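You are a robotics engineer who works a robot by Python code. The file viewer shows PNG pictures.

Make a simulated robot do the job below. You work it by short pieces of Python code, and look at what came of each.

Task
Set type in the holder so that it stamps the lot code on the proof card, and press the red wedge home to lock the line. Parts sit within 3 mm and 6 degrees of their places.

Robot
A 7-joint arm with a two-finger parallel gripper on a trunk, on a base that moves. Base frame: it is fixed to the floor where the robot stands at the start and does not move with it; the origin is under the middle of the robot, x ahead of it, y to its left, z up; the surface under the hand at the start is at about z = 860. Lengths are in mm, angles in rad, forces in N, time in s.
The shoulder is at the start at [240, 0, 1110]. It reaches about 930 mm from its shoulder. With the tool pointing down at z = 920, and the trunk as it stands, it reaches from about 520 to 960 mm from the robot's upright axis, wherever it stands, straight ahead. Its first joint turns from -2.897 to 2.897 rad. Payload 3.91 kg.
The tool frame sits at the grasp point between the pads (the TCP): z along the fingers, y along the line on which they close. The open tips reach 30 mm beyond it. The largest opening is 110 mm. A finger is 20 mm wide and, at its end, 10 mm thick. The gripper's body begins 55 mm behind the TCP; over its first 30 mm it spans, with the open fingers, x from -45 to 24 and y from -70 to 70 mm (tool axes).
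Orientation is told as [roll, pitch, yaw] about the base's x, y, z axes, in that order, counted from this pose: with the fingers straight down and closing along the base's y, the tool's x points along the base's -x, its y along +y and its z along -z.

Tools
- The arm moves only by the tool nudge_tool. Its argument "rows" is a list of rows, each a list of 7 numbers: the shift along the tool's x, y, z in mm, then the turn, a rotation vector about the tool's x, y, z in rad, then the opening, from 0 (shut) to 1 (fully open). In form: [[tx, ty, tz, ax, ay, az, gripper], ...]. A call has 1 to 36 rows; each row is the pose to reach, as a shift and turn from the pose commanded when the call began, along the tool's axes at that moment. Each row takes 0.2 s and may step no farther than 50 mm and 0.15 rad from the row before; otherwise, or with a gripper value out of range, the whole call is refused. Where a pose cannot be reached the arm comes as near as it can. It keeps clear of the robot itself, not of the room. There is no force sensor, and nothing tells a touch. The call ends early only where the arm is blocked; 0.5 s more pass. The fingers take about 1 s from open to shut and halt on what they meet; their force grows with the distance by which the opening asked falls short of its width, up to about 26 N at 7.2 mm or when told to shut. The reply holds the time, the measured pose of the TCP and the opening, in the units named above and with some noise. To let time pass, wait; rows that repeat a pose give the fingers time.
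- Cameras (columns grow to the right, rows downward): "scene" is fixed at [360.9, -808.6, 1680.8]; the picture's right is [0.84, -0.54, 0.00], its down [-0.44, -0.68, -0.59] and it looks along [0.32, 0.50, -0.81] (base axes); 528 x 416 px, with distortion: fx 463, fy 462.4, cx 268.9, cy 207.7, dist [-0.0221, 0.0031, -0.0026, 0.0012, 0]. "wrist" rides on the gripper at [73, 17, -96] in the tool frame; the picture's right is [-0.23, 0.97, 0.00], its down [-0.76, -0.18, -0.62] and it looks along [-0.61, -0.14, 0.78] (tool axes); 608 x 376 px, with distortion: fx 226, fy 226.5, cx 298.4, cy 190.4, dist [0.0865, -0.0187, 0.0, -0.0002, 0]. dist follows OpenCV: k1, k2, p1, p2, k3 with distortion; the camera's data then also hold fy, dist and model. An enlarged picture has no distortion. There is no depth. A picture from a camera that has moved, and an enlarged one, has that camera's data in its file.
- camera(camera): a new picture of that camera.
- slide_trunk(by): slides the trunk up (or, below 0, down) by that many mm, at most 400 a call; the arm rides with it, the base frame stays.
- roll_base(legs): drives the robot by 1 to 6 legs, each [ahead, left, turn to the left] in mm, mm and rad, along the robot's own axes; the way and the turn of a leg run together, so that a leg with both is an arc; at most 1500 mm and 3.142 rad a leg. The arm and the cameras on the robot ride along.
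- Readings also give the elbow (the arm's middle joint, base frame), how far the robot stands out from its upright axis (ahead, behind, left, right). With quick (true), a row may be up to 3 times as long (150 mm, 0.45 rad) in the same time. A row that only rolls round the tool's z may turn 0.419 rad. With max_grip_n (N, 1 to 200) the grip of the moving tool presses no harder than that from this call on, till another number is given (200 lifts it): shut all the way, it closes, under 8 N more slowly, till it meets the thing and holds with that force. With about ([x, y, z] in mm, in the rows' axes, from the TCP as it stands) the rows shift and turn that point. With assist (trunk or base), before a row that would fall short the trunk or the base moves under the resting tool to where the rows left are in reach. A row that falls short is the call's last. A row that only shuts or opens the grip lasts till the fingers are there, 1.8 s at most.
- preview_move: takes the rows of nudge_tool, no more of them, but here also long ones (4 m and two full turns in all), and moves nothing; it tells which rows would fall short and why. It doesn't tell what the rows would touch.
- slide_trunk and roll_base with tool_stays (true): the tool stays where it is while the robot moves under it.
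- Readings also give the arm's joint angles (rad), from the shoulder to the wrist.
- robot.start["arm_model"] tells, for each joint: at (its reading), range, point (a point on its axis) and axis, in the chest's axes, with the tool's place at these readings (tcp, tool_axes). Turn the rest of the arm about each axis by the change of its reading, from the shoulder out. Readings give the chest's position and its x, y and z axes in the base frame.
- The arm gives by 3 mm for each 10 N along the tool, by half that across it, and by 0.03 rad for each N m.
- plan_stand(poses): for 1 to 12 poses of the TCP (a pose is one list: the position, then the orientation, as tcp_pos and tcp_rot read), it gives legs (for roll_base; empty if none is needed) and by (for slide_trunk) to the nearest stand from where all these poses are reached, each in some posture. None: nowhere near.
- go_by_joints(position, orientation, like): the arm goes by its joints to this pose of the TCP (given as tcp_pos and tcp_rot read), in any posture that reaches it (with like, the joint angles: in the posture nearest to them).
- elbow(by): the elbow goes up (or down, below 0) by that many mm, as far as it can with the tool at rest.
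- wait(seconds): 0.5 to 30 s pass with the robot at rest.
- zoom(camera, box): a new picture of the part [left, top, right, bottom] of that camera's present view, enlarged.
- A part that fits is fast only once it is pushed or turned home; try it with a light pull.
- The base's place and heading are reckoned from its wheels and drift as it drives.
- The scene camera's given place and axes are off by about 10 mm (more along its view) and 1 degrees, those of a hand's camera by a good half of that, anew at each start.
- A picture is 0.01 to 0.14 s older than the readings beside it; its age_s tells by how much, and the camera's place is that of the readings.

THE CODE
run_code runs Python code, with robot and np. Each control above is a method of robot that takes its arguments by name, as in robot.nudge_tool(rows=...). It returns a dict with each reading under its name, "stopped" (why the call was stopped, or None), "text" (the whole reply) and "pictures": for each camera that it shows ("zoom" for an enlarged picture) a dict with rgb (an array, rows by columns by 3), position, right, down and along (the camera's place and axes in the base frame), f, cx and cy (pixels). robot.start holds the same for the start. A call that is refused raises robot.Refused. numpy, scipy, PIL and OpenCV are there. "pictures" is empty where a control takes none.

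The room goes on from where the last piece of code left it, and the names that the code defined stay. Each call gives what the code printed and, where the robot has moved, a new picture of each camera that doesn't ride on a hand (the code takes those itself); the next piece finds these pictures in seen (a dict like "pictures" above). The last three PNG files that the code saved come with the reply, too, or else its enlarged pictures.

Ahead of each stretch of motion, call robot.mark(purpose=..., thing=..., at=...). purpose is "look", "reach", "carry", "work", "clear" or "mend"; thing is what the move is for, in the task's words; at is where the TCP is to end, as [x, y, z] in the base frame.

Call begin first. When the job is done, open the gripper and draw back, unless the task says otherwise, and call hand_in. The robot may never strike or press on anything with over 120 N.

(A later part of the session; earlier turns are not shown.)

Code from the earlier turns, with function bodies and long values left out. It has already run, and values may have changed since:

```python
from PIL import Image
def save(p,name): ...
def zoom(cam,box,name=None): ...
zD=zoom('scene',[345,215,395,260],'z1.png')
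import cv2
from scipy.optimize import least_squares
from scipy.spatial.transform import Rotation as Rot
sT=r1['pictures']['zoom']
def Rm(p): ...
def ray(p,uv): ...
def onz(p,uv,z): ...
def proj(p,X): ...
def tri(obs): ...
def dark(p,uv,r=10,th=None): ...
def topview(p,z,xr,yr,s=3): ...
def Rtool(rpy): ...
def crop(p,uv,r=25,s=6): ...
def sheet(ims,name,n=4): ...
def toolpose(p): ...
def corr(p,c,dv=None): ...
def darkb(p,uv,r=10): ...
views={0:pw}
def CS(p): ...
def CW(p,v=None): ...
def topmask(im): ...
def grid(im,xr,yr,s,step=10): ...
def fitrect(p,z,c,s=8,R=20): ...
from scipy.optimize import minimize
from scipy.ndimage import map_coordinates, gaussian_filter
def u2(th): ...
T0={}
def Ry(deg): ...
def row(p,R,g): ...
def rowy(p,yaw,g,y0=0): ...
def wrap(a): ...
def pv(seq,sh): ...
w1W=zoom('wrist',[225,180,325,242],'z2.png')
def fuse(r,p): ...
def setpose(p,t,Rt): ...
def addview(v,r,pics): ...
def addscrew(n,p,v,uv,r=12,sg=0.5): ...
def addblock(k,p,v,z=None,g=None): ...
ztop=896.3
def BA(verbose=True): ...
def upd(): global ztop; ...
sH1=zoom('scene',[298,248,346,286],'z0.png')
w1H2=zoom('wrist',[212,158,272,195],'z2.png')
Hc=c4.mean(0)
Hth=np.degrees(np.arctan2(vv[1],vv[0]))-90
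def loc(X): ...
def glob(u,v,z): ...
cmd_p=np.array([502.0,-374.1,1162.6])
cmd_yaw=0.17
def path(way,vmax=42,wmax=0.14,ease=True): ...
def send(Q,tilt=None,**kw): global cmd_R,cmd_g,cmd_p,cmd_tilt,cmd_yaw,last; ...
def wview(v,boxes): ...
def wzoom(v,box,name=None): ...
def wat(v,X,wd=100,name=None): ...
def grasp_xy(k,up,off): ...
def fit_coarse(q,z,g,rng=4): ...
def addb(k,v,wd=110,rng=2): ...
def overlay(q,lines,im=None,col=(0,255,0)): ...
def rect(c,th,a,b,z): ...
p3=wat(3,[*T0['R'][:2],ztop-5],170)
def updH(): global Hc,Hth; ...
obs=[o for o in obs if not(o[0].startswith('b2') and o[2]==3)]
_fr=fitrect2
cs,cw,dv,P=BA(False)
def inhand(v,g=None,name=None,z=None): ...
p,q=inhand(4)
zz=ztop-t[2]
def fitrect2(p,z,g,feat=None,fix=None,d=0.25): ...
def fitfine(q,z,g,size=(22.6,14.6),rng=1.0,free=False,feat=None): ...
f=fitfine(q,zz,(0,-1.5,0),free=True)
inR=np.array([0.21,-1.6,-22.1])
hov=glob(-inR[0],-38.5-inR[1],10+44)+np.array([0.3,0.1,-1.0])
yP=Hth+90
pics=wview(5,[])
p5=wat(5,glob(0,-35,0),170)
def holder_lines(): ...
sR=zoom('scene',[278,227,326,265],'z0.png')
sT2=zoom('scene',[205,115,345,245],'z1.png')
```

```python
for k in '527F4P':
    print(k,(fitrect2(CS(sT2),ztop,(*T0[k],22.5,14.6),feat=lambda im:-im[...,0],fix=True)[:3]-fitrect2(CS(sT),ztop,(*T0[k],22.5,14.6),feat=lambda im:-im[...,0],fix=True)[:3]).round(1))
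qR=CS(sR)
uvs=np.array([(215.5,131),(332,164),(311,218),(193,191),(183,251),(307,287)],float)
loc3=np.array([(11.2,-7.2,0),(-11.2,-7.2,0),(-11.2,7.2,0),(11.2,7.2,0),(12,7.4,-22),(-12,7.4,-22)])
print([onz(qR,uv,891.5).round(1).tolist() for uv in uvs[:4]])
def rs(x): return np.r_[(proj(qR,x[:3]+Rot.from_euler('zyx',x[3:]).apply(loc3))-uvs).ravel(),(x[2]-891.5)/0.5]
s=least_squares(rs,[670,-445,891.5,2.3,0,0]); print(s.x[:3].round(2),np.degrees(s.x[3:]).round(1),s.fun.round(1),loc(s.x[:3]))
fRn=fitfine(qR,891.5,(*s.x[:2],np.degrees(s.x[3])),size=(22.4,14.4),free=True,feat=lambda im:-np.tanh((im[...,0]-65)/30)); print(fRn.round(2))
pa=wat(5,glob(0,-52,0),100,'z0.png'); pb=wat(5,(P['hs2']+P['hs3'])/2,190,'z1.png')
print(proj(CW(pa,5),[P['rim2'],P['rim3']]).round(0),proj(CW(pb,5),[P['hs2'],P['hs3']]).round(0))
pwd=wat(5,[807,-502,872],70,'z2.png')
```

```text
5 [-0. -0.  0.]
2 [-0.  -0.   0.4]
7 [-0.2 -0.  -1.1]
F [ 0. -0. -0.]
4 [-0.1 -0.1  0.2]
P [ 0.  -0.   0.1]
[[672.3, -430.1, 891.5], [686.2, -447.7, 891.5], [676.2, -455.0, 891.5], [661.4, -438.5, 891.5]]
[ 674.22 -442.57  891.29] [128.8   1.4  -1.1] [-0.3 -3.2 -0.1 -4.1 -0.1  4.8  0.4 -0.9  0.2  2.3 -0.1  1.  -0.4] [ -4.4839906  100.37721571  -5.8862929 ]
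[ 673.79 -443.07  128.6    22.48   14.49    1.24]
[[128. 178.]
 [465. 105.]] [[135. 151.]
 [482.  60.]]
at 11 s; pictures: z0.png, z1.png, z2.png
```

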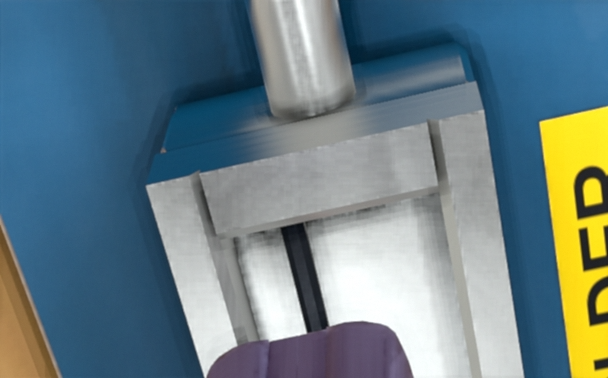

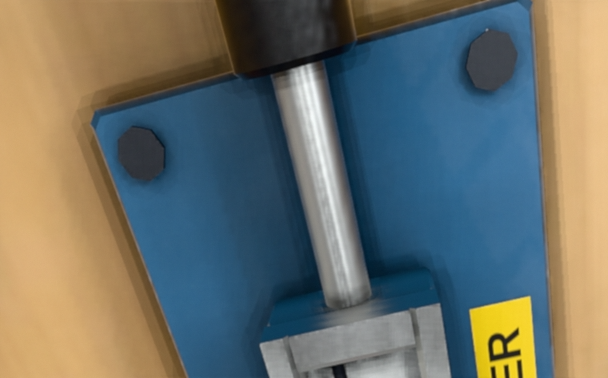

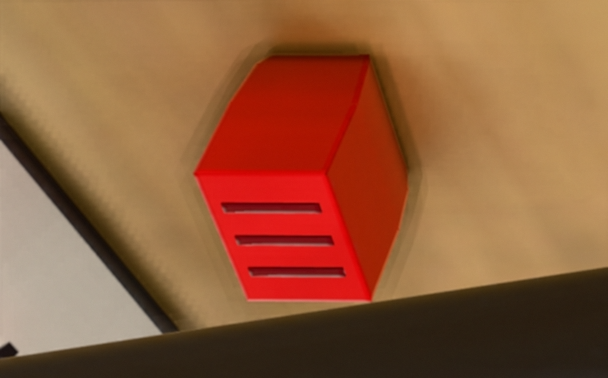

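```python
obs+=[('rim2','w',5,pa,np.array([146,185.]),1.5),('rim3','w',5,pa,np.array([484,111.]),1.5)]
addscrew('hs2',pb,5,(141,152),38,1.5); addscrew('hs3',pb,5,(490,60),42,1.5); print(obs[-2][4],obs[-1][4])
for n,a,b,c in [('wgA',(223,160),(319,235),(372,301)),('wgB',(290,149),(316,263),(247,300)),('wgC',(326,237),(255,257),(195,175)),('wgD',(259,248),(258,229),(327,173))]:
    obs+=[(n,'s',None,zD,np.array(a,float),1.5),(n,'w',1,w1W,np.array(b,float),1.2),(n,'w',5,pwd,np.array(c,float),2.0)]
levels=['ts','hs','b','rim','wg']
cs,cw,dv,P=BA(); upd(); updH()
fRn=fitfine(CS(sR),891.7,fRn,size=(22.4,14.4),free=True,feat=lambda im:-np.tanh((im[...,0]-65)/30)); print(fRn.round(2))
```

```text
[142.5192053  152.82958057] [487.4009324   62.08358308]
cost 52.7 dof 162
cs [  1.0837  -2.9475 -13.0204   0.0155   0.0048  -0.0047] cw [ 0.7635  4.4892  1.8614 -0.0009 -0.0062  0.0076] sd [0.3205 0.3448 0.6019 0.0014 0.0014 0.0015]
dv 0 [ 0.2119 -0.6099  0.2612 -0.0006 -0.0006  0.0022]
dv 1 [ 0.002   0.5822 -0.2308  0.0011  0.0002  0.0008]
dv 2 [ 0.0839 -0.5481  0.1962 -0.0005 -0.0001  0.    ]
dv 3 [-0.3502  0.0784  0.0922 -0.0003 -0.0001 -0.0001]
dv 4 [ 0. -0.  0. -0.  0. -0.]
dv 5 [ 0.2577 -0.1002 -0.3391 -0.0003  0.0007 -0.0006]
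bR+1 [ 724.86 -182.49  892.85] [0.44 0.43 0.67]
bR-1 [ 706.47 -170.08  892.84] [0.44 0.43 0.67]
hs0 [ 640.35 -447.13  870.81] [0.52 0.49 0.8 ]
hs1 [ 711.73 -456.81  870.8 ] [0.6  0.52 0.8 ]
hs2 [ 686.62 -637.14  870.8 ] [0.65 0.58 0.81]
hs3 [ 615.91 -627.11  870.78] [0.59 0.57 0.8 ]
rim0 [ 653.3  -483.29  897.95] [0.48 0.47 0.77]
rim1 [ 689.86 -488.41  897.97] [0.5  0.48 0.77]
rim2 [ 674.21 -600.84  897.97] [0.55 0.52 0.78]
rim3 [ 637.71 -595.51  897.97] [0.53 0.52 0.78]
ts0 [ 666.29 -112.64  871.15] [0.47 0.5  0.69]
ts1 [ 816.71 -133.41  871.15] [0.63 0.56 0.7 ]
ts2 [ 782.3  -382.79  871.15] [0.52 0.46 0.7 ]
ts3 [ 631.85 -362.23  871.15] [0.42 0.41 0.7 ]
wgA [ 803.29 -488.14  879.81] [0.61 0.54 0.84]
wgB [ 818.13 -493.96  879.81] [0.63 0.55 0.84]
wgC [ 809.55 -516.06  879.83] [0.63 0.54 0.84]
wgD [ 794.78 -510.35  879.8 ] [0.61 0.54 0.84]
892.87 {'R': [715.7, -176.3, -34.0], '5': [701.6, -133.3, -6.4], '2': [686.2, -225.0, 31.9], '7': [747.7, -234.8, -15.4], '4': [755.3, -333.8, 3.0]}
holder [ 663.77 -542.01  897.96] -7.92 screws -7.83 [[-18.46, 56.72, -0.01], [18.46, 56.69, 0.01], [18.45, -56.83, 0.0], [-18.45, -56.58, 0.0]]
[ 672.9  -442.48  128.46   22.43   14.47    1.24]
at 11 s; pictures: none, as the robot has not moved
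```

```python
cR=fRn[:2].copy(); upR=fRn[2]; zR=892.4
gR=cR+1.0*u2(upR+90)
robot.mark(purpose='mend',thing='type R',at=[*gR,zR+30-11])
send(path([((cmd_p[0]+3,cmd_p[1]+35,965),cmd_yaw+35,0.15),((*gR,962),upR+85,0.32),((*gR,945),upR+90,0.32)]))
pics=wview(6,[]); save(pics[0],'z0.png')
p6=wat(6,[*cR,zR-5],150)
f6=fitfine(CW(p6,6),zR,(*cR,upR),size=(22.4,14.4),rng=2.5,free=True); print(f6.round(2))
Image.fromarray(overlay(CW(p6,6),[rect(f6,f6[2],22.4,14.4,zR)])).save('z1.png')
```

```text
t 15.0 rows 19 stopped None tcp [671.9, -442.5, 944.5] err [-0.2  0.6 -0.5] [-0.0014  0.0002  0.0003] grip 34.6 q [-0.382, 1.888, 1.717, 1.822, 1.293, 1.358, -2.053] chest [140.8, -198.7, 1109.7]
view 6 tool [ 671.49 -442.63  944.64] vs cmd [-0.63  0.48 -0.36] [-0.0011 -0.0003 -0.0007] cam-tcp [-0.8  -0.31 -0.28]
[ 671.56 -443.24  128.3    22.17   14.17    1.28]
at 15 s; pictures: scene, z0.png, z1.png
```

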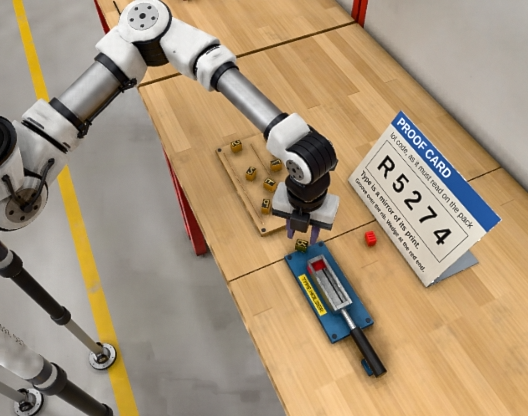

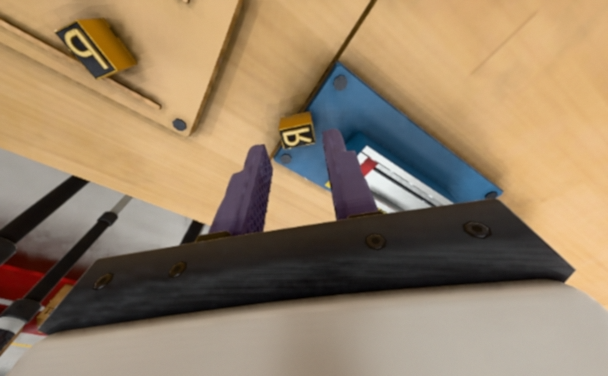

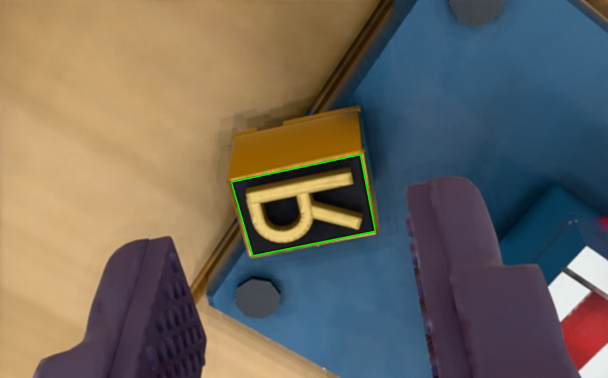

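```python
def screw_auto(n,v,size=60):
    p=wat(v,P[n],size); q=CW(p,v); im=np.asarray(p['rgb']).astype(float)
    X=P[n]; s=20; R=8; tv=topview(q,X[2],(X[0]-R,X[0]+R),(X[1]-R,X[1]+R),s).astype(float)
    F=(tv[...,2]-tv[...,0]) if n[0]=='h' else (tv[...,0]-tv[...,2]); F=gaussian_filter(F,1.5)
    t=(np.percentile(F,10)+np.percentile(F,70))/2; m=(F<t).astype(np.uint8); _,l=cv2.connectedComponents(m); m=l==l[R*s,R*s]
    yy,xx=np.nonzero(m); Y=np.array([X[0]+R-yy.mean()/s,X[1]+R-xx.mean()/s,X[2]-0.3]); dia=2*np.sqrt(m.sum()/np.pi)/s
    print(n,(Y-X).round(2),round(dia,2))
    if 7<dia<11: obs.append((n,'w',v,p,proj(q,Y)[0],0.25*p['f']/np.linalg.norm(Y-q['position'])))
    return overlay(q,[[Y+np.r_[4.3*u2(a),0.3] for a in range(0,361,20)]])
ims=[screw_auto(n,6) for n in('hs0','hs1','ts3')]
def addpt(name,p,v,f,z):
    q=CS(p) if v is None else CW(p,v); X=np.r_[f[:2],z]; sg=0.2*p['f']/np.linalg.norm(X-q['position'])
    for s_ in(-1,1): obs.append((f'{name}{s_:+d}','s' if v is None else 'w',v,p,proj(q,X+np.r_[u2(f[2])*11*s_,0])[0],sg))
def addb(k,v,wd=110,rng=2.0):
    p=wat(v,[*T0[k][:2],ztop],wd); f=fitfine(CW(p,v),ztop,T0[k],size=(22.4,14.4),rng=rng,free=True); print(k,T0[k].round(1),f.round(2))
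    if f[-1]>0.9 and abs(f[3]-22.4)<.6 and abs(f[4]-14.4)<.6: addpt('b'+k,p,v,f,ztop)
    else: print('  not used')
    return overlay(CW(p,v),[rect(f,f[2],f[3],f[4],ztop)]),f
ims.append(addb('P',6,130)[0]); sheet(ims,'z0.png',2)
addpt('nR',sR,None,fRn,891.7); addpt('nR',p6,6,f6,zR)
levels=['ts','hs','b','rim','wg','nR']
cs,cw,dv,P=BA(); upd(); updH()
```

```text
hs0 [-0.95 -0.57 -0.3 ] 10.27
hs1 [-1.05 -0.85 -0.3 ] 10.11
ts3 [-0.95 -0.27 -0.3 ] 9.94
P [ 665.2 -320.    45.5] [ 664.66 -320.58   45.58   22.33   14.29    1.52]
cost 56.4 dof 176
cs [  1.0092  -3.0254 -13.244    0.0157   0.0049  -0.005 ] cw [ 0.861   4.5296  1.5215 -0.0012 -0.0057  0.0077] sd [0.2907 0.3385 0.5086 0.0014 0.0014 0.0014]
dv 0 [ 0.3101 -0.6804  0.2259 -0.0007 -0.0007  0.0019]
dv 1 [-0.0041  0.4937 -0.1447  0.001   0.0002  0.0006]
dv 2 [ 0.0471 -0.5764  0.1241 -0.0004 -0.     -0.0001]
dv 3 [-0.3971  0.0282  0.0203 -0.0001  0.     -0.0002]
dv 4 [-0. -0. -0. -0. -0.  0.]
dv 5 [ 0.0304 -0.0468 -0.3317 -0.0002  0.0009 -0.0006]
dv 6 [ 0.3158  0.1145  0.0855  0.0005 -0.0001  0.0005]
bR+1 [ 724.64 -182.67  893.05] [0.39 0.36 0.61]
bR-1 [ 706.25 -170.26  893.03] [0.39 0.36 0.61]
hs0 [ 640.07 -447.36  871.17] [0.36 0.34 0.67]
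hs1 [ 711.3  -457.21  871.18] [0.36 0.36 0.67]
hs2 [ 686.25 -637.31  871.16] [0.55 0.49 0.68]
hs3 [ 615.55 -627.28  871.14] [0.49 0.47 0.67]
nR+1 [ 665.38 -434.42  892.9 ] [0.32 0.32 0.64]
nR-1 [ 679.02 -451.65  892.9 ] [0.33 0.33 0.64]
rim0 [ 652.98 -483.47  898.26] [0.39 0.37 0.71]
rim1 [ 689.53 -488.6   898.29] [0.41 0.38 0.71]
rim2 [ 673.86 -601.    898.28] [0.45 0.42 0.72]
rim3 [ 637.37 -595.66  898.28] [0.43 0.42 0.71]
ts0 [ 666.07 -112.85  871.41] [0.43 0.43 0.63]
ts1 [ 816.42 -133.67  871.41] [0.58 0.5  0.63]
ts2 [ 781.99 -383.01  871.41] [0.42 0.36 0.63]
ts3 [ 631.55 -362.36  871.42] [0.3  0.3  0.63]
wgA [ 802.91 -488.37  880.13] [0.52 0.44 0.77]
wgB [ 817.74 -494.2   880.12] [0.54 0.45 0.77]
wgC [ 809.17 -516.28  880.15] [0.53 0.45 0.77]
wgD [ 794.4  -510.58  880.12] [0.51 0.44 0.77]
893.06 {'R': [715.4, -176.5, -34.0], '5': [701.4, -133.5, -6.4], '2': [686.0, -225.2, 31.8], '7': [747.5, -235.0, -15.4], '4': [755.0, -334.0, 3.0]}
holder [ 663.43 -542.18  898.28] -7.93 screws -7.84 [[-18.46, 56.71, -0.01], [18.46, 56.67, 0.01], [18.44, -56.82, 0.0], [-18.44, -56.57, 0.0]]
at 15 s; pictures: z0.png
```

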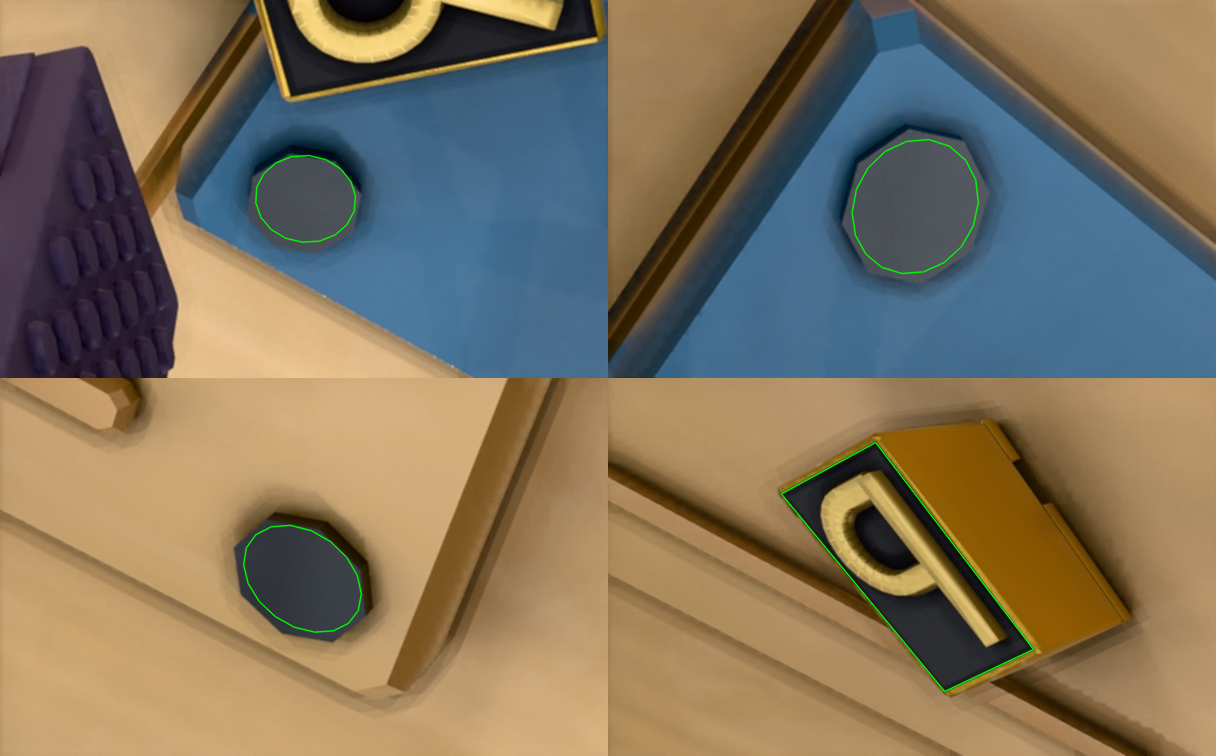

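```python
cR=(P['nR+1']+P['nR-1'])[:2]/2; zR=P['nR+1'][2]; upR=128.4
def bias(v): return toolpose(views[v])[0]+dv[v][:3]-cmd_p
b=bias(6); print('bias',b.round(2))
tgt=np.r_[cR+0.5*u2(upR+90),zR+30-11]-b
robot.mark(purpose='mend',thing='type R',at=tgt.tolist())
Q=path([(tgt,upR+90,0.32)],vmax=18); Q=np.vstack([Q,[*tgt,upR+90,0.0]])
send(Q,max_grip_n=16)
pics=wview(7,[]); p7,q7=inhand(7); t,Rt=toolpose(views[7]); zz=zR-t[2]
f7=fitfine(q7,zz,(0,-0.5,0),size=(22.4,14.4),rng=1.5,free=True); print(zz,f7.round(2))
Image.fromarray(overlay(q7,[rect(f7,f7[2],f7[3],f7[4],zz)])).save('z0.png')
```

```text
bias [-0.32  0.59 -0.28]
t 16.9 rows 5 stopped None tcp [671.2, -441.9, 912.4] err [-0.9  2.   0.2] [-0.0014  0.0002 -0.0026] grip 23.6 q [-0.372, 1.85, 1.768, 1.829, 1.342, 1.314, -2.063] chest [140.9, -198.7, 1109.7]
view 7 tool [ 671.94 -441.55  912.89] vs cmd [-0.19  2.39  0.71] [-0.001   0.0005 -0.0026] cam-tcp [ 1.59  0.37 -0.97]
-19.986994280054773 [ 0.14  0.02 -0.12 22.29 14.37  1.57]
at 17 s; pictures: scene, z0.png
```

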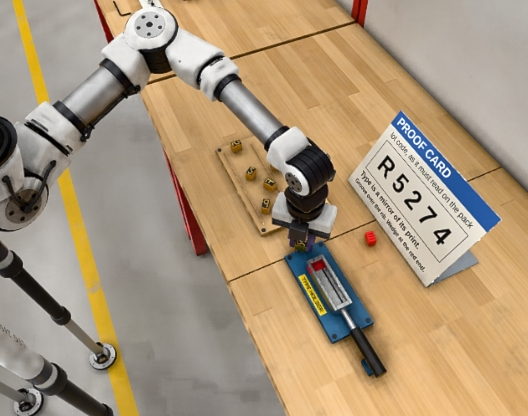

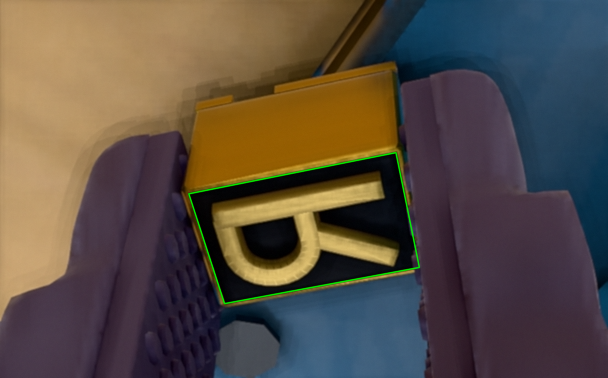

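```python
robot.mark(purpose='mend',thing='type R',at=(cmd_p+[0,0,10]).tolist())
send(path([(cmd_p+[0,0,10],cmd_yaw,0)],vmax=15))
wview(8,[]); p8,q8=inhand(8); print(fitfine(q8,zz,f7,size=(22.4,14.4),rng=1.5,free=True).round(2))
last=robot.wait(seconds=1.5); print(last['tcp_pos'],last['tcp_rot'],last['gripper_width'])
wview(9,[]); p9,q9=inhand(9); print(fitfine(q9,zz,f7,size=(22.4,14.4),rng=1.5,free=True).round(2))
sheet([overlay(q8,[rect(f7,f7[2],f7[3],f7[4],zz)]),overlay(q9,[rect(f7,f7[2],f7[3],f7[4],zz)])],'z0.png',2)
```

```text
t 17.9 rows 3 stopped None tcp [671.7, -441.2, 923.2] err [-0.4  2.7  1. ] [-0.0014  0.0002 -0.0026] grip 23.2 q [-0.377, 1.862, 1.752, 1.829, 1.326, 1.328, -2.058] chest [140.9, -198.7, 1109.7]
view 8 tool [ 671.87 -441.24  923.16] vs cmd [-0.26  2.7   0.98] [-0.0007  0.0002 -0.0023] cam-tcp [0.21 0.28 0.08]
[ 0.11  0.03 -0.11 22.25 14.37  1.44]
[671.8, -441.3, 923.2] [0.001, -0.001, -2.474] 23.2
view 9 tool [ 671.93 -441.35  923.1 ] vs cmd [-0.19  2.59  0.93] [-0.0008  0.     -0.0025] cam-tcp [0.15 0.24 0.2 ]
[ 0.11  0.02 -0.11 22.25 14.36  1.46]
at 19 s; pictures: scene, z0.png
```

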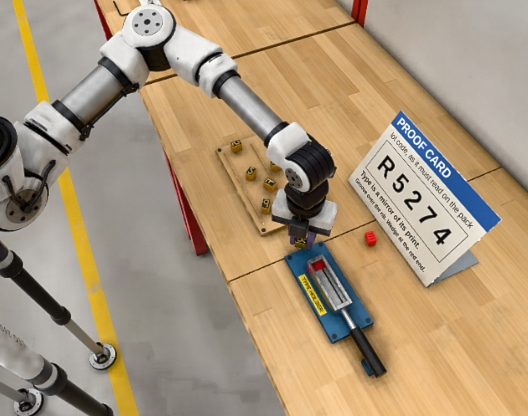

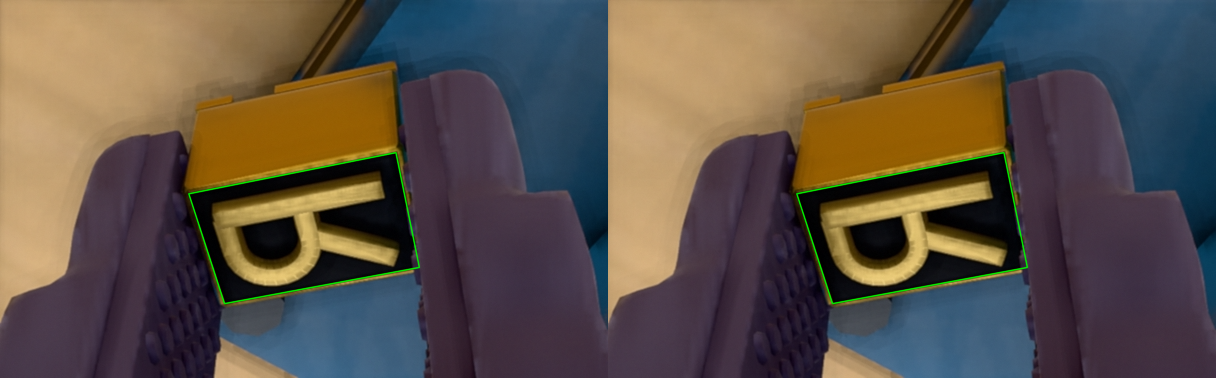

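```python
inR=np.array([0.11,0.02,-20.0]); HB=22.2
yP=Hth+90
hov=glob(-inR[0],-38.5-inR[1],6+HB-inR[2])-np.array([1.5,0.6,-0.3])
robot.mark(purpose='carry',thing='type R',at=(hov-[0,0,16]).tolist())
send(path([((*cmd_p[:2],960),cmd_yaw-8,0),((*hov[:2],962),yP+3,0),(hov,yP,0)],vmax=30))
pics=wview(10,[]); save(pics[0],'z0.png')
p10,q10=inhand(10); print(fitfine(q10,zz,f7,size=(22.4,14.4),rng=1.5,free=True).round(2))
p10b=wat(10,glob(0,-38,3),150)
Image.fromarray(overlay(CW(p10b,10),holder_lines())).save('z1.png')
s10=zoom('scene',[315,275,365,314],'z2.png')
```

```text
t 23.8 rows 20 stopped None tcp [657.8, -578.7, 945.8] err [ 1.3  2.2 -1. ] [-0.0007  0.0021 -0.0004] grip 23.2 q [-0.028, 1.728, 1.623, 1.538, 1.412, 1.524, 0.211] chest [141.1, -198.7, 1109.7]
view 10 tool [ 657.49 -578.24  946.26] vs cmd [ 0.97  2.68 -0.51] [-0.0012  0.0021 -0.    ] cam-tcp [-0.82  0.75 -0.93]
[ 0.1   0.04  0.04 22.28 14.38  1.39]
at 24 s; pictures: scene, z0.png, z1.png, z2.png
```

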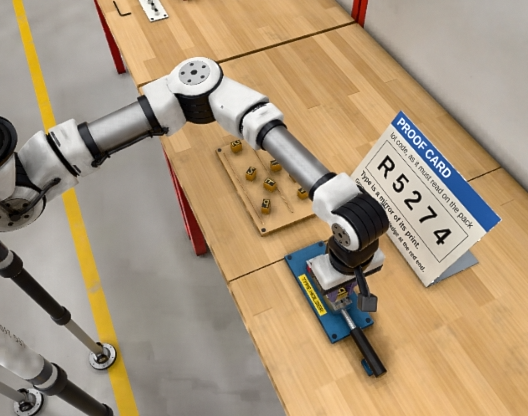

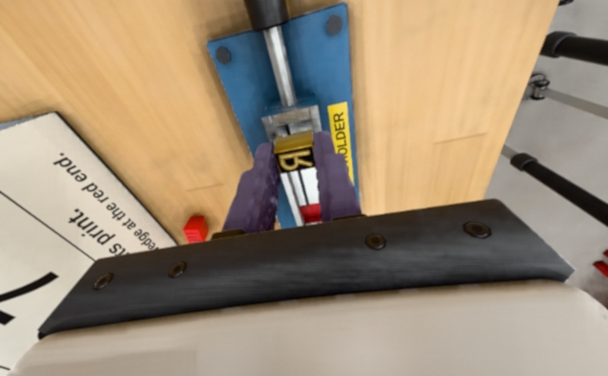

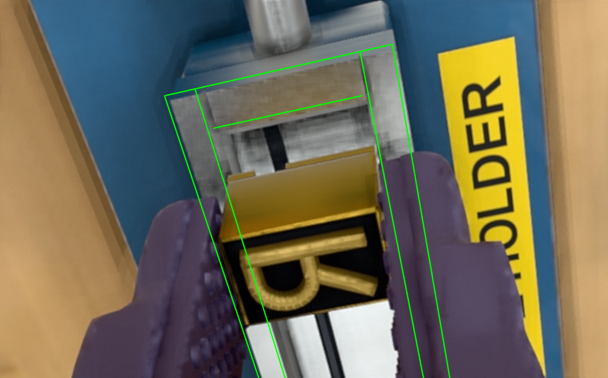

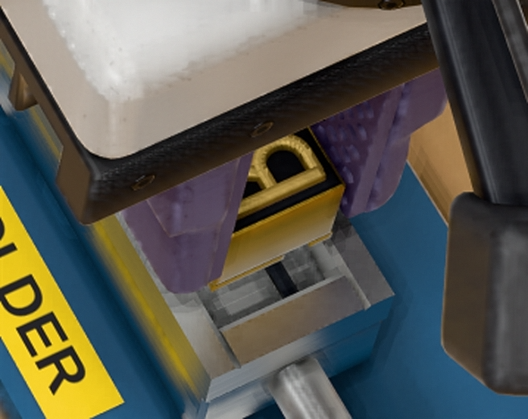

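```python
ims=[screw_auto(n,10,50) for n in('hs2','hs3')]
pa10=wat(10,glob(0,-50,0),80); qa=CW(pa10,10); print(proj(qa,[P['rim2'],P['rim3']]).round(1))
pb10=wat(10,glob(0,20,-5),80)
sheet(ims+[np.asarray(pa10['rgb']),overlay(CW(pb10,10),holder_lines())],'z0.png',2)
sheet([crop(pa10,proj(qa,P[n])[0],25,8) for n in('rim2','rim3')],'z1.png',2)
```

```text
hs2 [-0.05  1.01 -0.3 ] 9.87
hs3 [-0.57  0.89 -0.3 ] 10.28
[[ 75.5 156.8]
 [500.6  63.9]]
at 24 s; pictures: z0.png, z1.png
```

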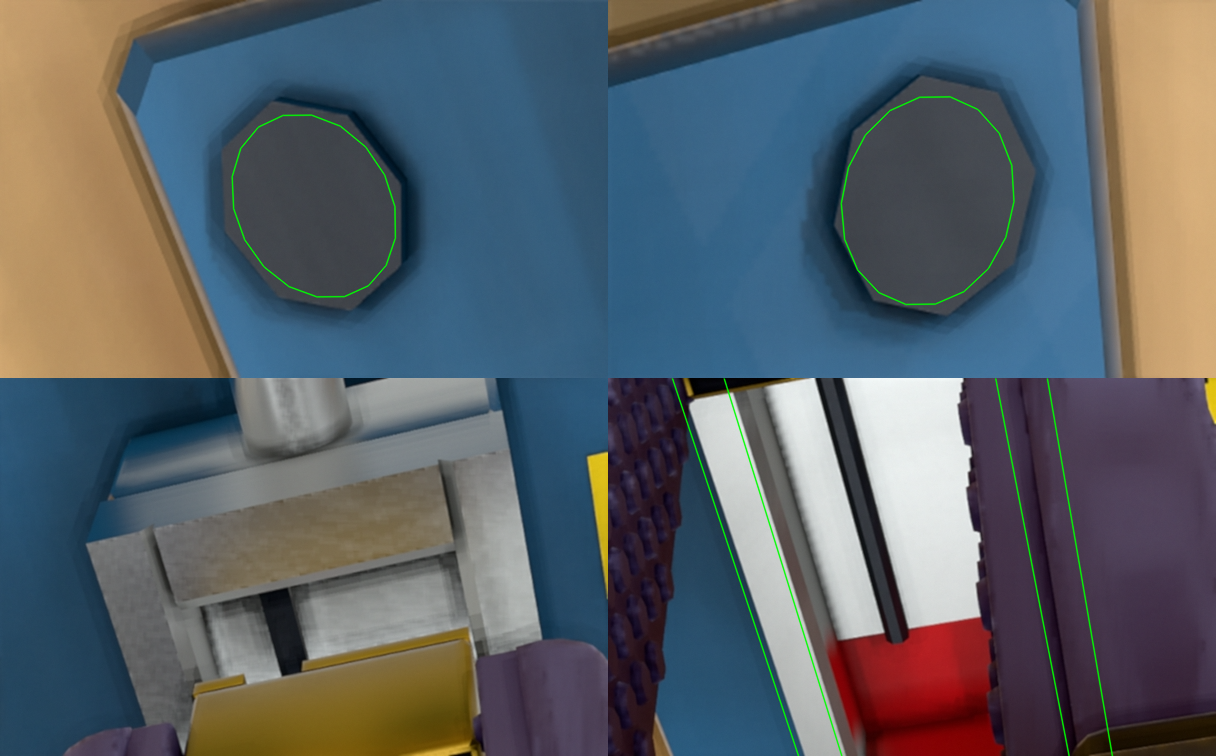

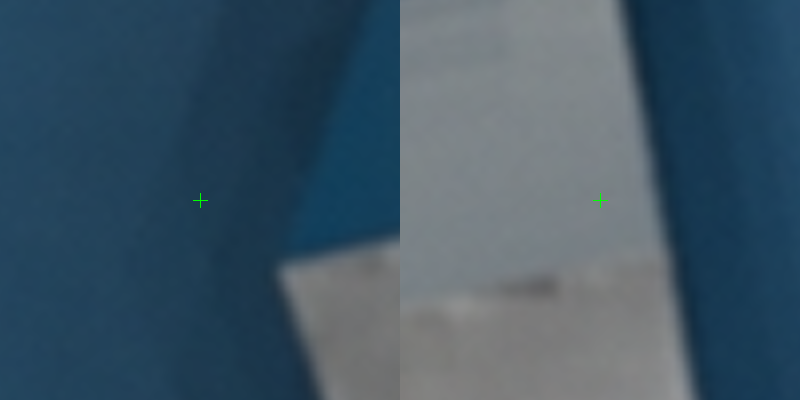

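```python
obs+=[('rim2','w',10,pa10,np.array([75.5+9.6,156.8+8.3]),1.5),('rim3','w',10,pa10,np.array([500.6+8.5,63.9+6.5]),1.5)]
obs+=[('xrib','s',None,sH1,np.array([265,226.]),2),('xrib','w',1,w1H2,np.array([375,213.]),2),('xrib','w',10,pb10,np.array([898-608,640-378.]),3),
      ('xfloor','s',None,sH1,np.array([303,214.]),1.5),('xfloor','w',1,w1H2,np.array([383,242.]),2),('xfloor','w',10,pb10,np.array([838-608,641-378.]),2.5)]
for v in (4,7,8,9): views_keep=views.pop(v,None); dv.pop(v,None)
cs,cw,dv,P=BA(False); upd(); updH(); print('dv10',dv[10].round(4),'rib',loc(P['xrib']).round(2),'floor',loc(P['xfloor']).round(2))
def truepose(v):
    t,Rt=toolpose(views[v]); return t+dv[v][:3],Rot.from_rotvec(dv[v][3:]).as_matrix()@Rt
def heldpose(v,inh,yawin=0):
    t,Rt=truepose(v); M=Rt@Ry(90).T
    top=t+M@inh; bot=t+M@(inh-[0,0,HB]); d=M@np.r_[u2(yawin),0]
    Hm=Rot.from_euler('z',Hth,degrees=True).as_matrix()
    print('top',loc(top).round(2),'bottom',loc(bot).round(2),'yaw vs holder',round((np.degrees(np.arctan2(d[1],d[0]))-Hth+90)%180-90,2),'axis',(Hm.T@M[:,2]).round(4)); return loc(bot)
heldpose(10,inR)
qa=CW(pa10,10)
for n,uv in [('endwall top inner L',(176,600-378)),('endwall top inner R',(453,541-378)),('endwall chamfer low L',(180,609-378)),('endwall chamfer low R',(455,551-378)),('far wall inner',(152,528-378)),('near wall inner',(447,462-378))]:
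    print(n,[loc(onz(qa,uv,Hc[2]+dz)).round(2).tolist() for dz in (0,-1.5,-2.5)])
```

```text
cost 61.8 dof 190
cs [  0.7201  -2.846  -12.5215   0.0154   0.0047  -0.0054] cw [ 0.854   4.5664  1.5329 -0.0014 -0.0054  0.0073] sd [0.2864 0.3371 0.507  0.0013 0.0013 0.0013]
893.21 {'R': [715.4, -176.5, -34.1], '5': [701.4, -133.6, -6.4], '2': [686.0, -225.2, 31.8], '7': [747.4, -235.0, -15.4], '4': [754.9, -334.0, 3.0]}
holder [ 663.26 -541.96  898.42] -7.95 screws -7.85 [[-18.44, 56.67, -0.01], [18.44, 56.63, 0.01], [18.42, -56.74, 0.0], [-18.42, -56.56, -0.0]]
dv10 [ 0.316  -0.4833 -0.1444 -0.0003  0.     -0.0007] rib [ 4.9  32.79 -8.61] floor [12.46 32.44 -9.64]
top [ -0.25 -37.18  27.7 ] bottom [ -0.29 -37.22   5.5 ] yaw vs holder -0.02 axis [0.0019 0.0018 1.    ]
endwall top inner L [[12.26, -50.11, 0.0], [12.57, -49.54, -1.5], [12.77, -49.16, -2.5]]
endwall top inner R [[-12.4, -49.95, 0.0], [-12.36, -49.38, -1.5], [-12.33, -49.0, -2.5]]
endwall chamfer low L [[12.16, -49.24, 0.0], [12.46, -48.66, -1.5], [12.66, -48.28, -2.5]]
endwall chamfer low R [[-12.41, -49.05, 0.0], [-12.36, -48.47, -1.5], [-12.33, -48.08, -2.5]]
far wall inner [[12.43, -56.7, 0.0], [12.74, -56.2, -1.5], [12.94, -55.87, -2.5]]
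near wall inner [[-13.18, -56.65, 0.0], [-13.14, -56.15, -1.5], [-13.12, -55.81, -2.5]]
at 24 s; pictures: none, as the robot has not moved
```

```python
def dH(du,dv_,dz): return np.r_[du*u2(Hth)+dv_*u2(Hth+90),dz]
robot.mark(purpose='carry',thing='type R',at=(cmd_p+dH(0.3,-1,-14)).tolist())
c0=cmd_p.copy()
send([[*(c0+dH(*d)),cmd_yaw,0] for d in [(0.3,-0.6,-3),(0.3,-1,-6),(0.3,-1,-9),(0.3,-1,-12),(0.3,-1,-14)]])
wview(11,[]); p11,q11=inhand(11); print(fitfine(q11,zz,f7,size=(22.4,14.4),rng=1.5,free=True).round(2))
def locate(v,pts,sg=0.25):
    """tool pose from known landmarks: pts = [(pic,uv,X)]"""
    def res(x):
        r=[x/np.array([.6,.6,.5,.0013,.0013,.0013])]
        for p,uv,X in pts:
            q=corr(p,cw,x); r.append((proj(q,X)[0]-uv)/(sg*p['f']/np.linalg.norm(X-q['position'])))
        return np.concatenate(r)
    s=least_squares(res,np.zeros(6),x_scale=[1,1,1,.002,.002,.002]); dv[v]=s.x; print('dv',s.x.round(4),'cost',round(2*s.cost,1))
def screws(v,names):
    n0=len(obs); ims=[screw_auto(n,v,50) for n in names]; new=obs[n0:]; del obs[n0:]
    return [(o[3],o[4],P[o[0]]) for o in new]
locate(11,screws(11,['hs2','hs3'])); heldpose(11,inR)
pb=wat(11,glob(0,-42,3),110); Image.fromarray(overlay(CW(pb,11),holder_lines())).save('z0.png')
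s11=zoom('scene',[315,275,365,314],'z1.png')
```

```text
t 25.1 rows 5 stopped None tcp [658.5, -581.8, 932.1] err [ 1.8  0.2 -0.7] [-0.001   0.0001  0.0006] grip 23.2 q [-0.019, 1.71, 1.641, 1.536, 1.428, 1.504, 0.204] chest [141.0, -198.7, 1109.7]
view 11 tool [ 658.6  -581.09  933.17] vs cmd [1.93 0.86 0.39] [-0.0017 -0.0002  0.0022] cam-tcp [-1.43 -0.01 -2.14]
[ 0.16  0.04  0.06 22.32 14.39  1.49]
hs2 [ 1.59  0.78 -0.3 ] 9.72
hs3 [ 1.06  0.72 -0.3 ] 9.84
dv [-1.1135 -0.6531 -0.3775 -0.      0.0004 -0.0004] cost 6.3
top [ -0.11 -40.21  14.38] bottom [ -0.11 -40.25  -7.82] yaw vs holder 0.12 axis [-0.0001  0.0018  1.    ]
at 25 s; pictures: scene, z0.png, z1.png
```

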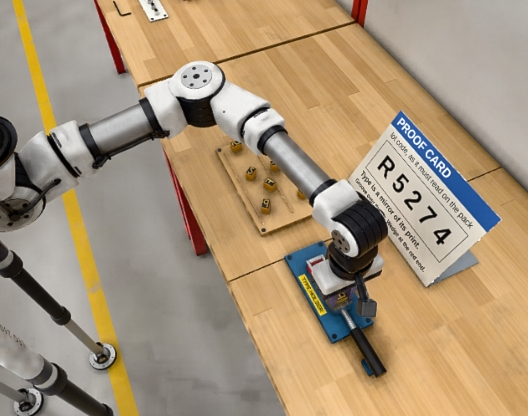

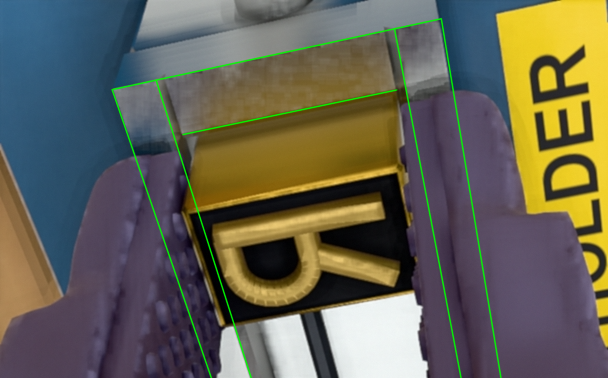

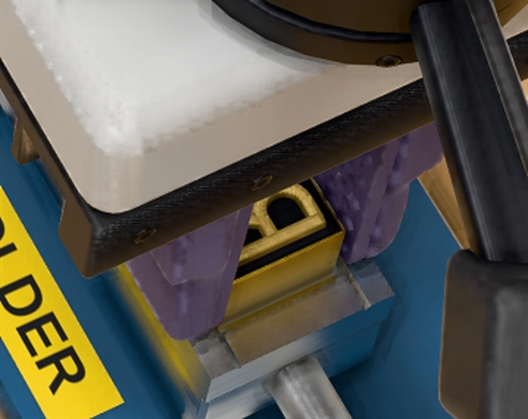

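```python
c0=cmd_p.copy(); e=c0+dH(0,-0.7,-2.3)
robot.mark(purpose='carry',thing='type R',at=e.tolist())
send([[*(c0+dH(0,-0.4,-1.3)),cmd_yaw,0],[*e,cmd_yaw,0]])
wview(12,[]); p12,q12=inhand(12); print(fitfine(q12,zz,f7,size=(22.4,14.4),rng=1.5,free=True).round(2))
locate(12,screws(12,['hs2','hs3'])); heldpose(12,inR)
pb=wat(12,glob(0,-42,3),110); Image.fromarray(overlay(CW(pb,12),holder_lines())).save('z0.png')
```

```text
t 25.8 rows 2 stopped None tcp [658.3, -582.2, 931.2] err [1.7 0.4 0.7] [-0.0013 -0.0018  0.0026] grip 23.2 q [-0.019, 1.709, 1.644, 1.539, 1.433, 1.501, 0.202] chest [141.1, -198.7, 1109.7]
view 12 tool [ 657.35 -582.28  931.66] vs cmd [0.77 0.37 1.18] [-0.0024 -0.0024  0.0019] cam-tcp [ 0.42  1.86 -0.93]
[ 0.18  0.05 -0.02 22.32 14.39  1.52]
hs2 [ 0.8  -0.21 -0.3 ] 9.79
hs3 [-0.14 -0.2  -0.3 ] 10.04
dv [-0.149   0.2882 -0.6286  0.0003  0.0001 -0.0002] cost 4.9
top [ -0.31 -40.5   12.62] bottom [ -0.25 -40.54  -9.58] yaw vs holder 0.12 axis [-0.0025  0.0018  1.    ]
at 26 s; pictures: scene, z0.png
```

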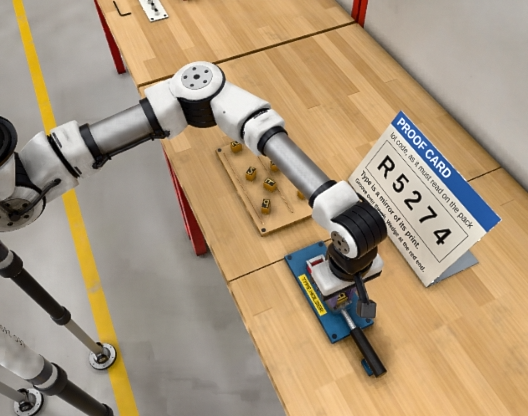

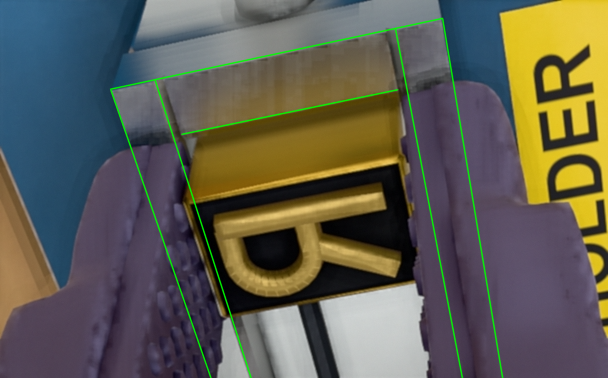

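```python
robot.mark(purpose='clear',thing='type R',at=(cmd_p+[0,0,30]).tolist())
send([[*cmd_p,cmd_yaw,0.33]])
UP={'5':T0['5'][2]+180,'2':T0['2'][2]+180,'7':T0['7'][2],'4':T0['4'][2]+180}
k='5'; g5=grasp_xy(k,UP[k],3.0); y5=UP[k]-90
robot.mark(purpose='reach',thing='type 5',at=[*g5,ztop+19.5])
send(path([((*cmd_p[:2],972),cmd_yaw,0.33),((*g5,972),y5,0.33),((*g5,942),y5,0.33)]))
pics=wview(13,[]); im,f=addb('5',13,130)
sheet([im,np.asarray(pics[0]['rgb'])],'z0.png',2)
sA=zoom('scene',[300,255,370,310],'z1.png')
```

```text
t 26.6 rows 1 stopped None tcp [656.5, -581.8, 931.2] err [-0.1  0.8  0.7] [-0.0013 -0.0018  0.0026] grip 36.2 q [-0.021, 1.709, 1.644, 1.543, 1.433, 1.501, 0.199] chest [140.9, -198.7, 1109.7]
t 30.0 rows 15 stopped None tcp [700.3, -134.1, 939.5] err [-0.8  2.5 -2.5] [-0.0006 -0.005  -0.0017] grip 36.2 q [-1.11, 1.677, 1.55, 1.941, 1.468, 1.548, 0.857] chest [140.9, -198.7, 1109.4]
view 13 tool [ 701.55 -134.61  939.48] vs cmd [ 0.45  1.95 -2.52] [-0.0005 -0.0061 -0.0012] cam-tcp [ 0.73 -2.6   0.07]
5 [ 701.4 -133.6   -6.4] [ 701.83 -133.86   -6.03   22.12   14.17    1.51]
Traceback (most recent call last):
  File "code40", line 9, in <module>
    sheet([im,np.asarray(pics[0]['rgb'])],'z0.png',2)
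    ~~~~~^^^^^^^^^^^^^^^^^^^^^^^^^^^^^^^^^^^^^^^^^^^^
  File "code8", line 14, in sheet
    Image.fromarray(np.vstack([np.hstack(ims[i:i+n]) for i in range(0,len(ims),n)])).save(name)
                               ~~~~~~~~~^^^^^^^^^^^^
ValueError: all the input array dimensions except for the concatenation axis must match exactly, but along dimension 0, the array at index 0 has size 378 and the array at index 1 has size 376
at 30 s; pictures: scene, 139_zoom.png
```

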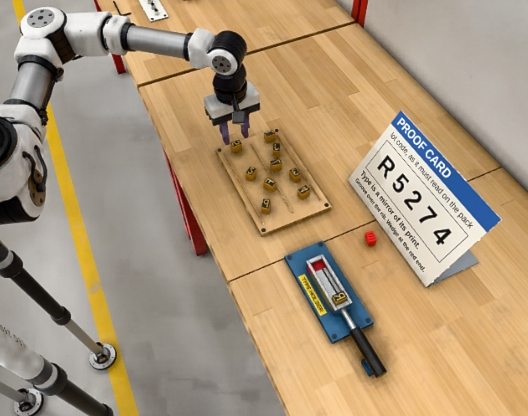

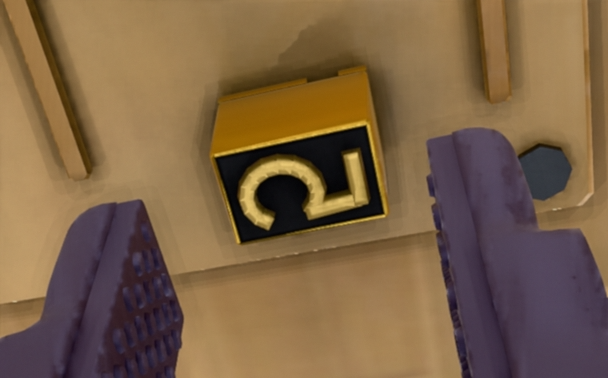

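```python
for k in '27J': addb(k,13,130)
for v in (11,12): views.pop(v,None); dv.pop(v,None)
cs,cw,dv,P=BA(False); upd(); updH(); print(dv[13].round(4),'bias',bias(13).round(2))
sA=zoom('scene',[300,255,370,310],'z1.png')
def seated(q,v0,z=12.55,up=0,rng=1.5,th=65):
    c=glob(0,v0,z); f=fitfine(q,c[2],(c[0],c[1],Hth),size=(22.4,14.4),rng=rng,free=True,feat=lambda im:-np.tanh((im[...,0]-th)/30))
    return np.r_[loc([f[0],f[1],c[2]])[:2],f[2]-Hth,f[3:]].round(2)
print('R seated',seated(CS(sA),-40.5))
```

```text
2 [ 686.  -225.2   31.8] [ 683.96 -227.18   30.31   22.4    14.4     0.  ]
  not used
7 [ 747.4 -235.   -15.4] [ 754.54 -240.79  -18.55   10.57   25.4     0.25]
  not used
J [ 774.3 -196.4   52.7] [ 774.4  -196.63   53.61   22.31   14.34    1.49]
cost 64.5 dof 198
cs [  0.7121  -2.8294 -12.364    0.0154   0.0046  -0.0057] cw [ 0.9111  4.5801  1.5727 -0.0015 -0.0052  0.007 ] sd [0.2801 0.3344 0.4944 0.0013 0.0013 0.0012]
893.13 {'R': [715.5, -176.5, -34.1], '5': [701.6, -133.6, -6.3], '2': [686.1, -225.2, 31.8], '7': [747.5, -235.0, -15.4], '4': [754.9, -334.0, 2.9]}
holder [ 663.24 -541.96  898.37] -7.97 screws -7.87 [[-18.44, 56.66, -0.01], [18.44, 56.62, 0.01], [18.42, -56.73, 0.0], [-18.42, -56.55, 0.0]]
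[-0.2284  0.1151  0.1957  0.     -0.0001 -0.    ] bias [ 0.22  2.06 -2.33]
R seated [ -0.49 -40.23   0.28  22.39  14.37   1.01]
at 30 s; pictures: z1.png
```

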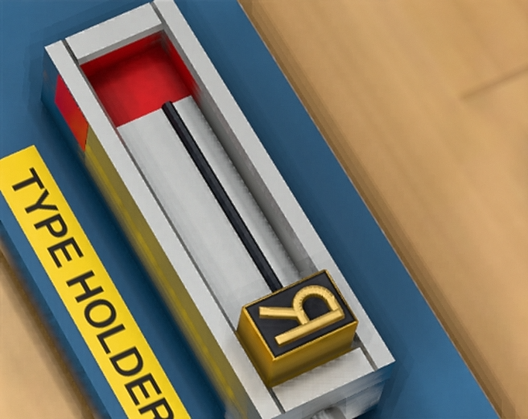

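```python
def rel_block(v,k,name=None,g=(0,0,0),rng=3.0):
    """pose of type k's top in the tool frame (yaw-90 convention), height from the tool's z"""
    p,q=inhand(v); t,Rt=truepose(v); zz=ztop-t[2]
    f=fitfine(q,zz,g,size=(22.4,14.4),rng=rng,free=True); print('in hand',f.round(2),'top below TCP',round(zz,2))
    if name: Image.fromarray(overlay(q,[rect(f,f[2],f[3],f[4],zz)])).save(name)
    return f,zz
k='5'; b=bias(13); tgt=np.r_[grasp_xy(k,UP[k],3.0),ztop+19.7]-b*np.array([1,0.8,0.6])
robot.mark(purpose='reach',thing='type 5',at=tgt.tolist())
send(path([(tgt,T0[k][2]+90,0.33)],vmax=18))
wview(14,[]); f,zz=rel_block(14,k,'z0.png',g=(0,3,0))
```

```text
t 31.2 rows 4 stopped None tcp [701.7, -138.4, 913.2] err [ 0.7 -0.2 -1. ] [ 0.0014 -0.0052 -0.0033] grip 36.2 q [-1.1, 1.646, 1.599, 1.946, 1.515, 1.513, 0.845] chest [140.9, -198.7, 1109.4]
view 14 tool [ 702.45 -137.78  912.79] vs cmd [ 1.41  0.44 -1.44] [ 0.001  -0.0053 -0.0018] cam-tcp [-1.39 -1.35  0.83]
in hand [-0.83  4.55  0.18 22.27 14.31  1.68] top below TCP -19.66
at 31 s; pictures: scene, z0.png
```

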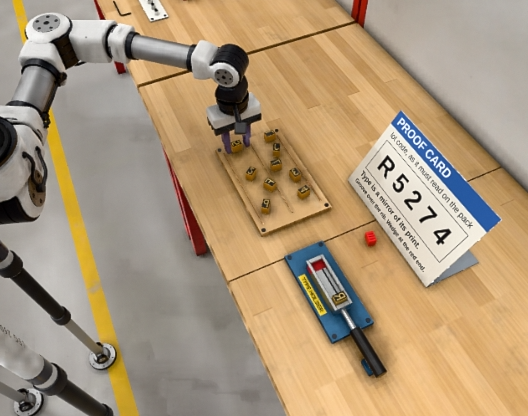

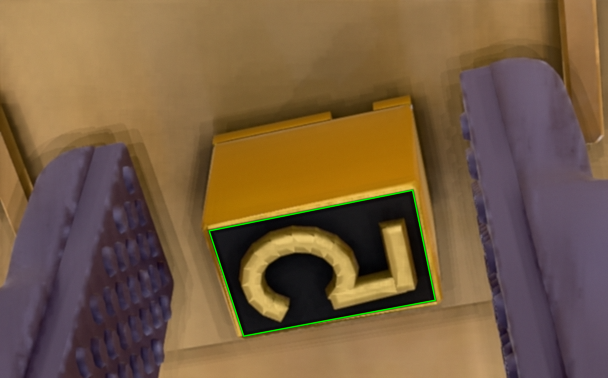

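```python
send([[*cmd_p,cmd_yaw,0.0]],max_grip_n=16)
wview(15,[]); f,zz=rel_block(15,'5',None,g=(0,4.5,0),rng=1.5); in5=np.r_[f[:2],zz]
if not(22<last['gripper_width']<25 and f[-1]>1): raise SystemExit('grip not as expected')
def place_tcp(inh,yaw,v,zb):
    M=Rot.from_euler('z',yaw-90,degrees=True).as_matrix(); return glob(0,v,zb+HB)-M@inh
y=Hth+270; hov=place_tcp(in5,y,-24.4+3.0,6)-np.array([0.8,0.8,0])
robot.mark(purpose='carry',thing='type 5',at=(hov-[0,0,16]).tolist())
Q=path([((*cmd_p[:2],968),cmd_yaw+4,0),((*hov[:2],968),y-2,0),(hov,y,0)],vmax=30); print(len(Q))
send(Q)
pics=wview(16,[]); save(pics[0],'z0.png')
p,q=inhand(16); print(fitfine(q,in5[2],f,size=(22.4,14.4),rng=1.5,free=True).round(2))
pb=wat(16,glob(0,-22,3),150); Image.fromarray(overlay(CW(pb,16),holder_lines())).save('z1.png')
```

```text
t 32.4 rows 1 stopped None tcp [701.8, -138.4, 913.1] err [ 0.8 -0.2 -1.1] [ 0.0014 -0.0052 -0.0013] grip 23.6 q [-1.1, 1.646, 1.599, 1.946, 1.515, 1.513, 0.843] chest [140.9, -198.7, 1109.4]
view 15 tool [ 702.55 -137.83  912.7 ] vs cmd [ 1.51  0.4  -1.54] [ 0.0011 -0.0054 -0.0008] cam-tcp [-1.3  -1.36  0.82]
in hand [ 0.19  4.47 -0.16 22.12 14.3   1.36] top below TCP -19.56
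26
t 38.0 rows 26 stopped None tcp [661.9, -558.4, 946.6] err [1.6 1.2 0.5] [ 0.0034 -0.0045 -0.0051] grip 23.6 q [-0.052, 1.92, 1.813, 1.588, 1.22, 1.339, -2.873] chest [140.9, -198.8, 1109.7]
view 16 tool [ 661.31 -558.82  946.91] vs cmd [1.03 0.74 0.77] [ 0.0032 -0.0039 -0.0049] cam-tcp [-0.99 -1.04 -0.62]
[ 0.14  4.4  -0.23 22.29 14.37  1.3 ]
at 38 s; pictures: scene, z0.png, z1.png
```

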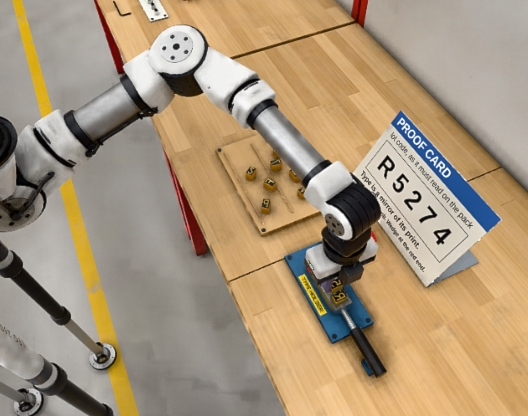

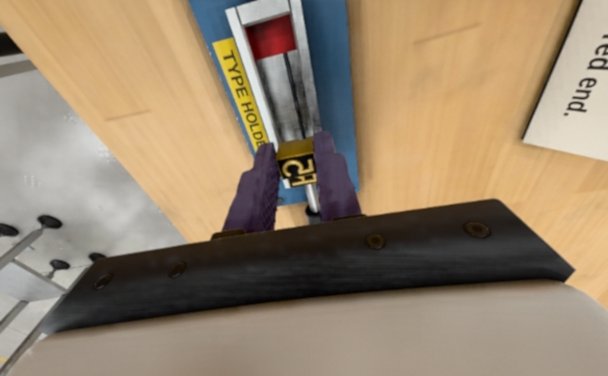

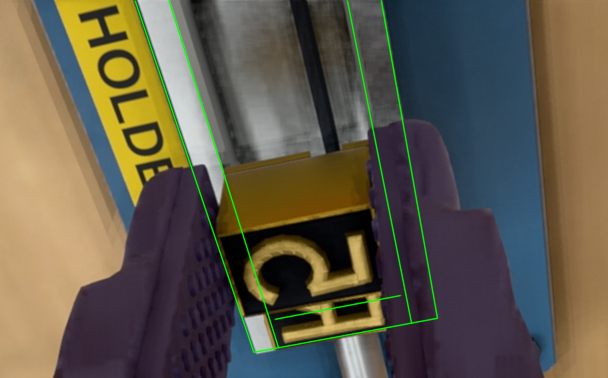

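```python
pr16=wat(16,glob(0,38,0),170); qr=CW(pr16,16)
print(proj(qr,[P[n] for n in('rim0','rim1','xrib','xfloor')]).round(1))
def edgepts(q,A,B,n=25,rng=1.3,ch=0):
    """strongest step across the projected 3D segment A-B; returns 3D sample points, found pixels, normals, strengths"""
    im=gaussian_filter(np.asarray(q['rgb']).astype(float),(0.8,0.8,0)); out=[]
    for t in np.linspace(0,1,n):
        X=A+(B-A)*t; a,b=proj(q,[X,X+(B-A)/np.linalg.norm(B-A)]); d=(b-a)/np.linalg.norm(b-a); nn=np.array([-d[1],d[0]])
        sc=q['f']/np.linalg.norm(X-q['position']); s=np.arange(-rng*sc,rng*sc,0.25)
        uv=a+s[:,None]*nn
        if uv.min()<3 or uv[:,0].max()>im.shape[1]-4 or uv[:,1].max()>im.shape[0]-4: continue
        prof=np.mean([map_coordinates(im[...,ch],(uv+o*d).T[::-1],order=1) for o in(-2,-1,0,1,2)],0); g=np.abs(np.gradient(prof)); i=int(np.argmax(g))
        if 4<i<len(s)-5:
            w=g[i-4:i+5]; out.append((X,a+nn*(s[i-4:i+5]@w/w.sum()),nn,g[i]*4,sc))
    return out
Image.fromarray(overlay(qr,holder_lines())).save('z0.png'); save(pr16,'z1.png')
sB=zoom('scene',[310,270,360,309],'z2.png')
```

```text
[[138.   34.8]
 [393.5 -42. ]
 [345.6 173.5]
 [391.5 162.9]]
at 38 s; pictures: z0.png, z1.png, z2.png
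```

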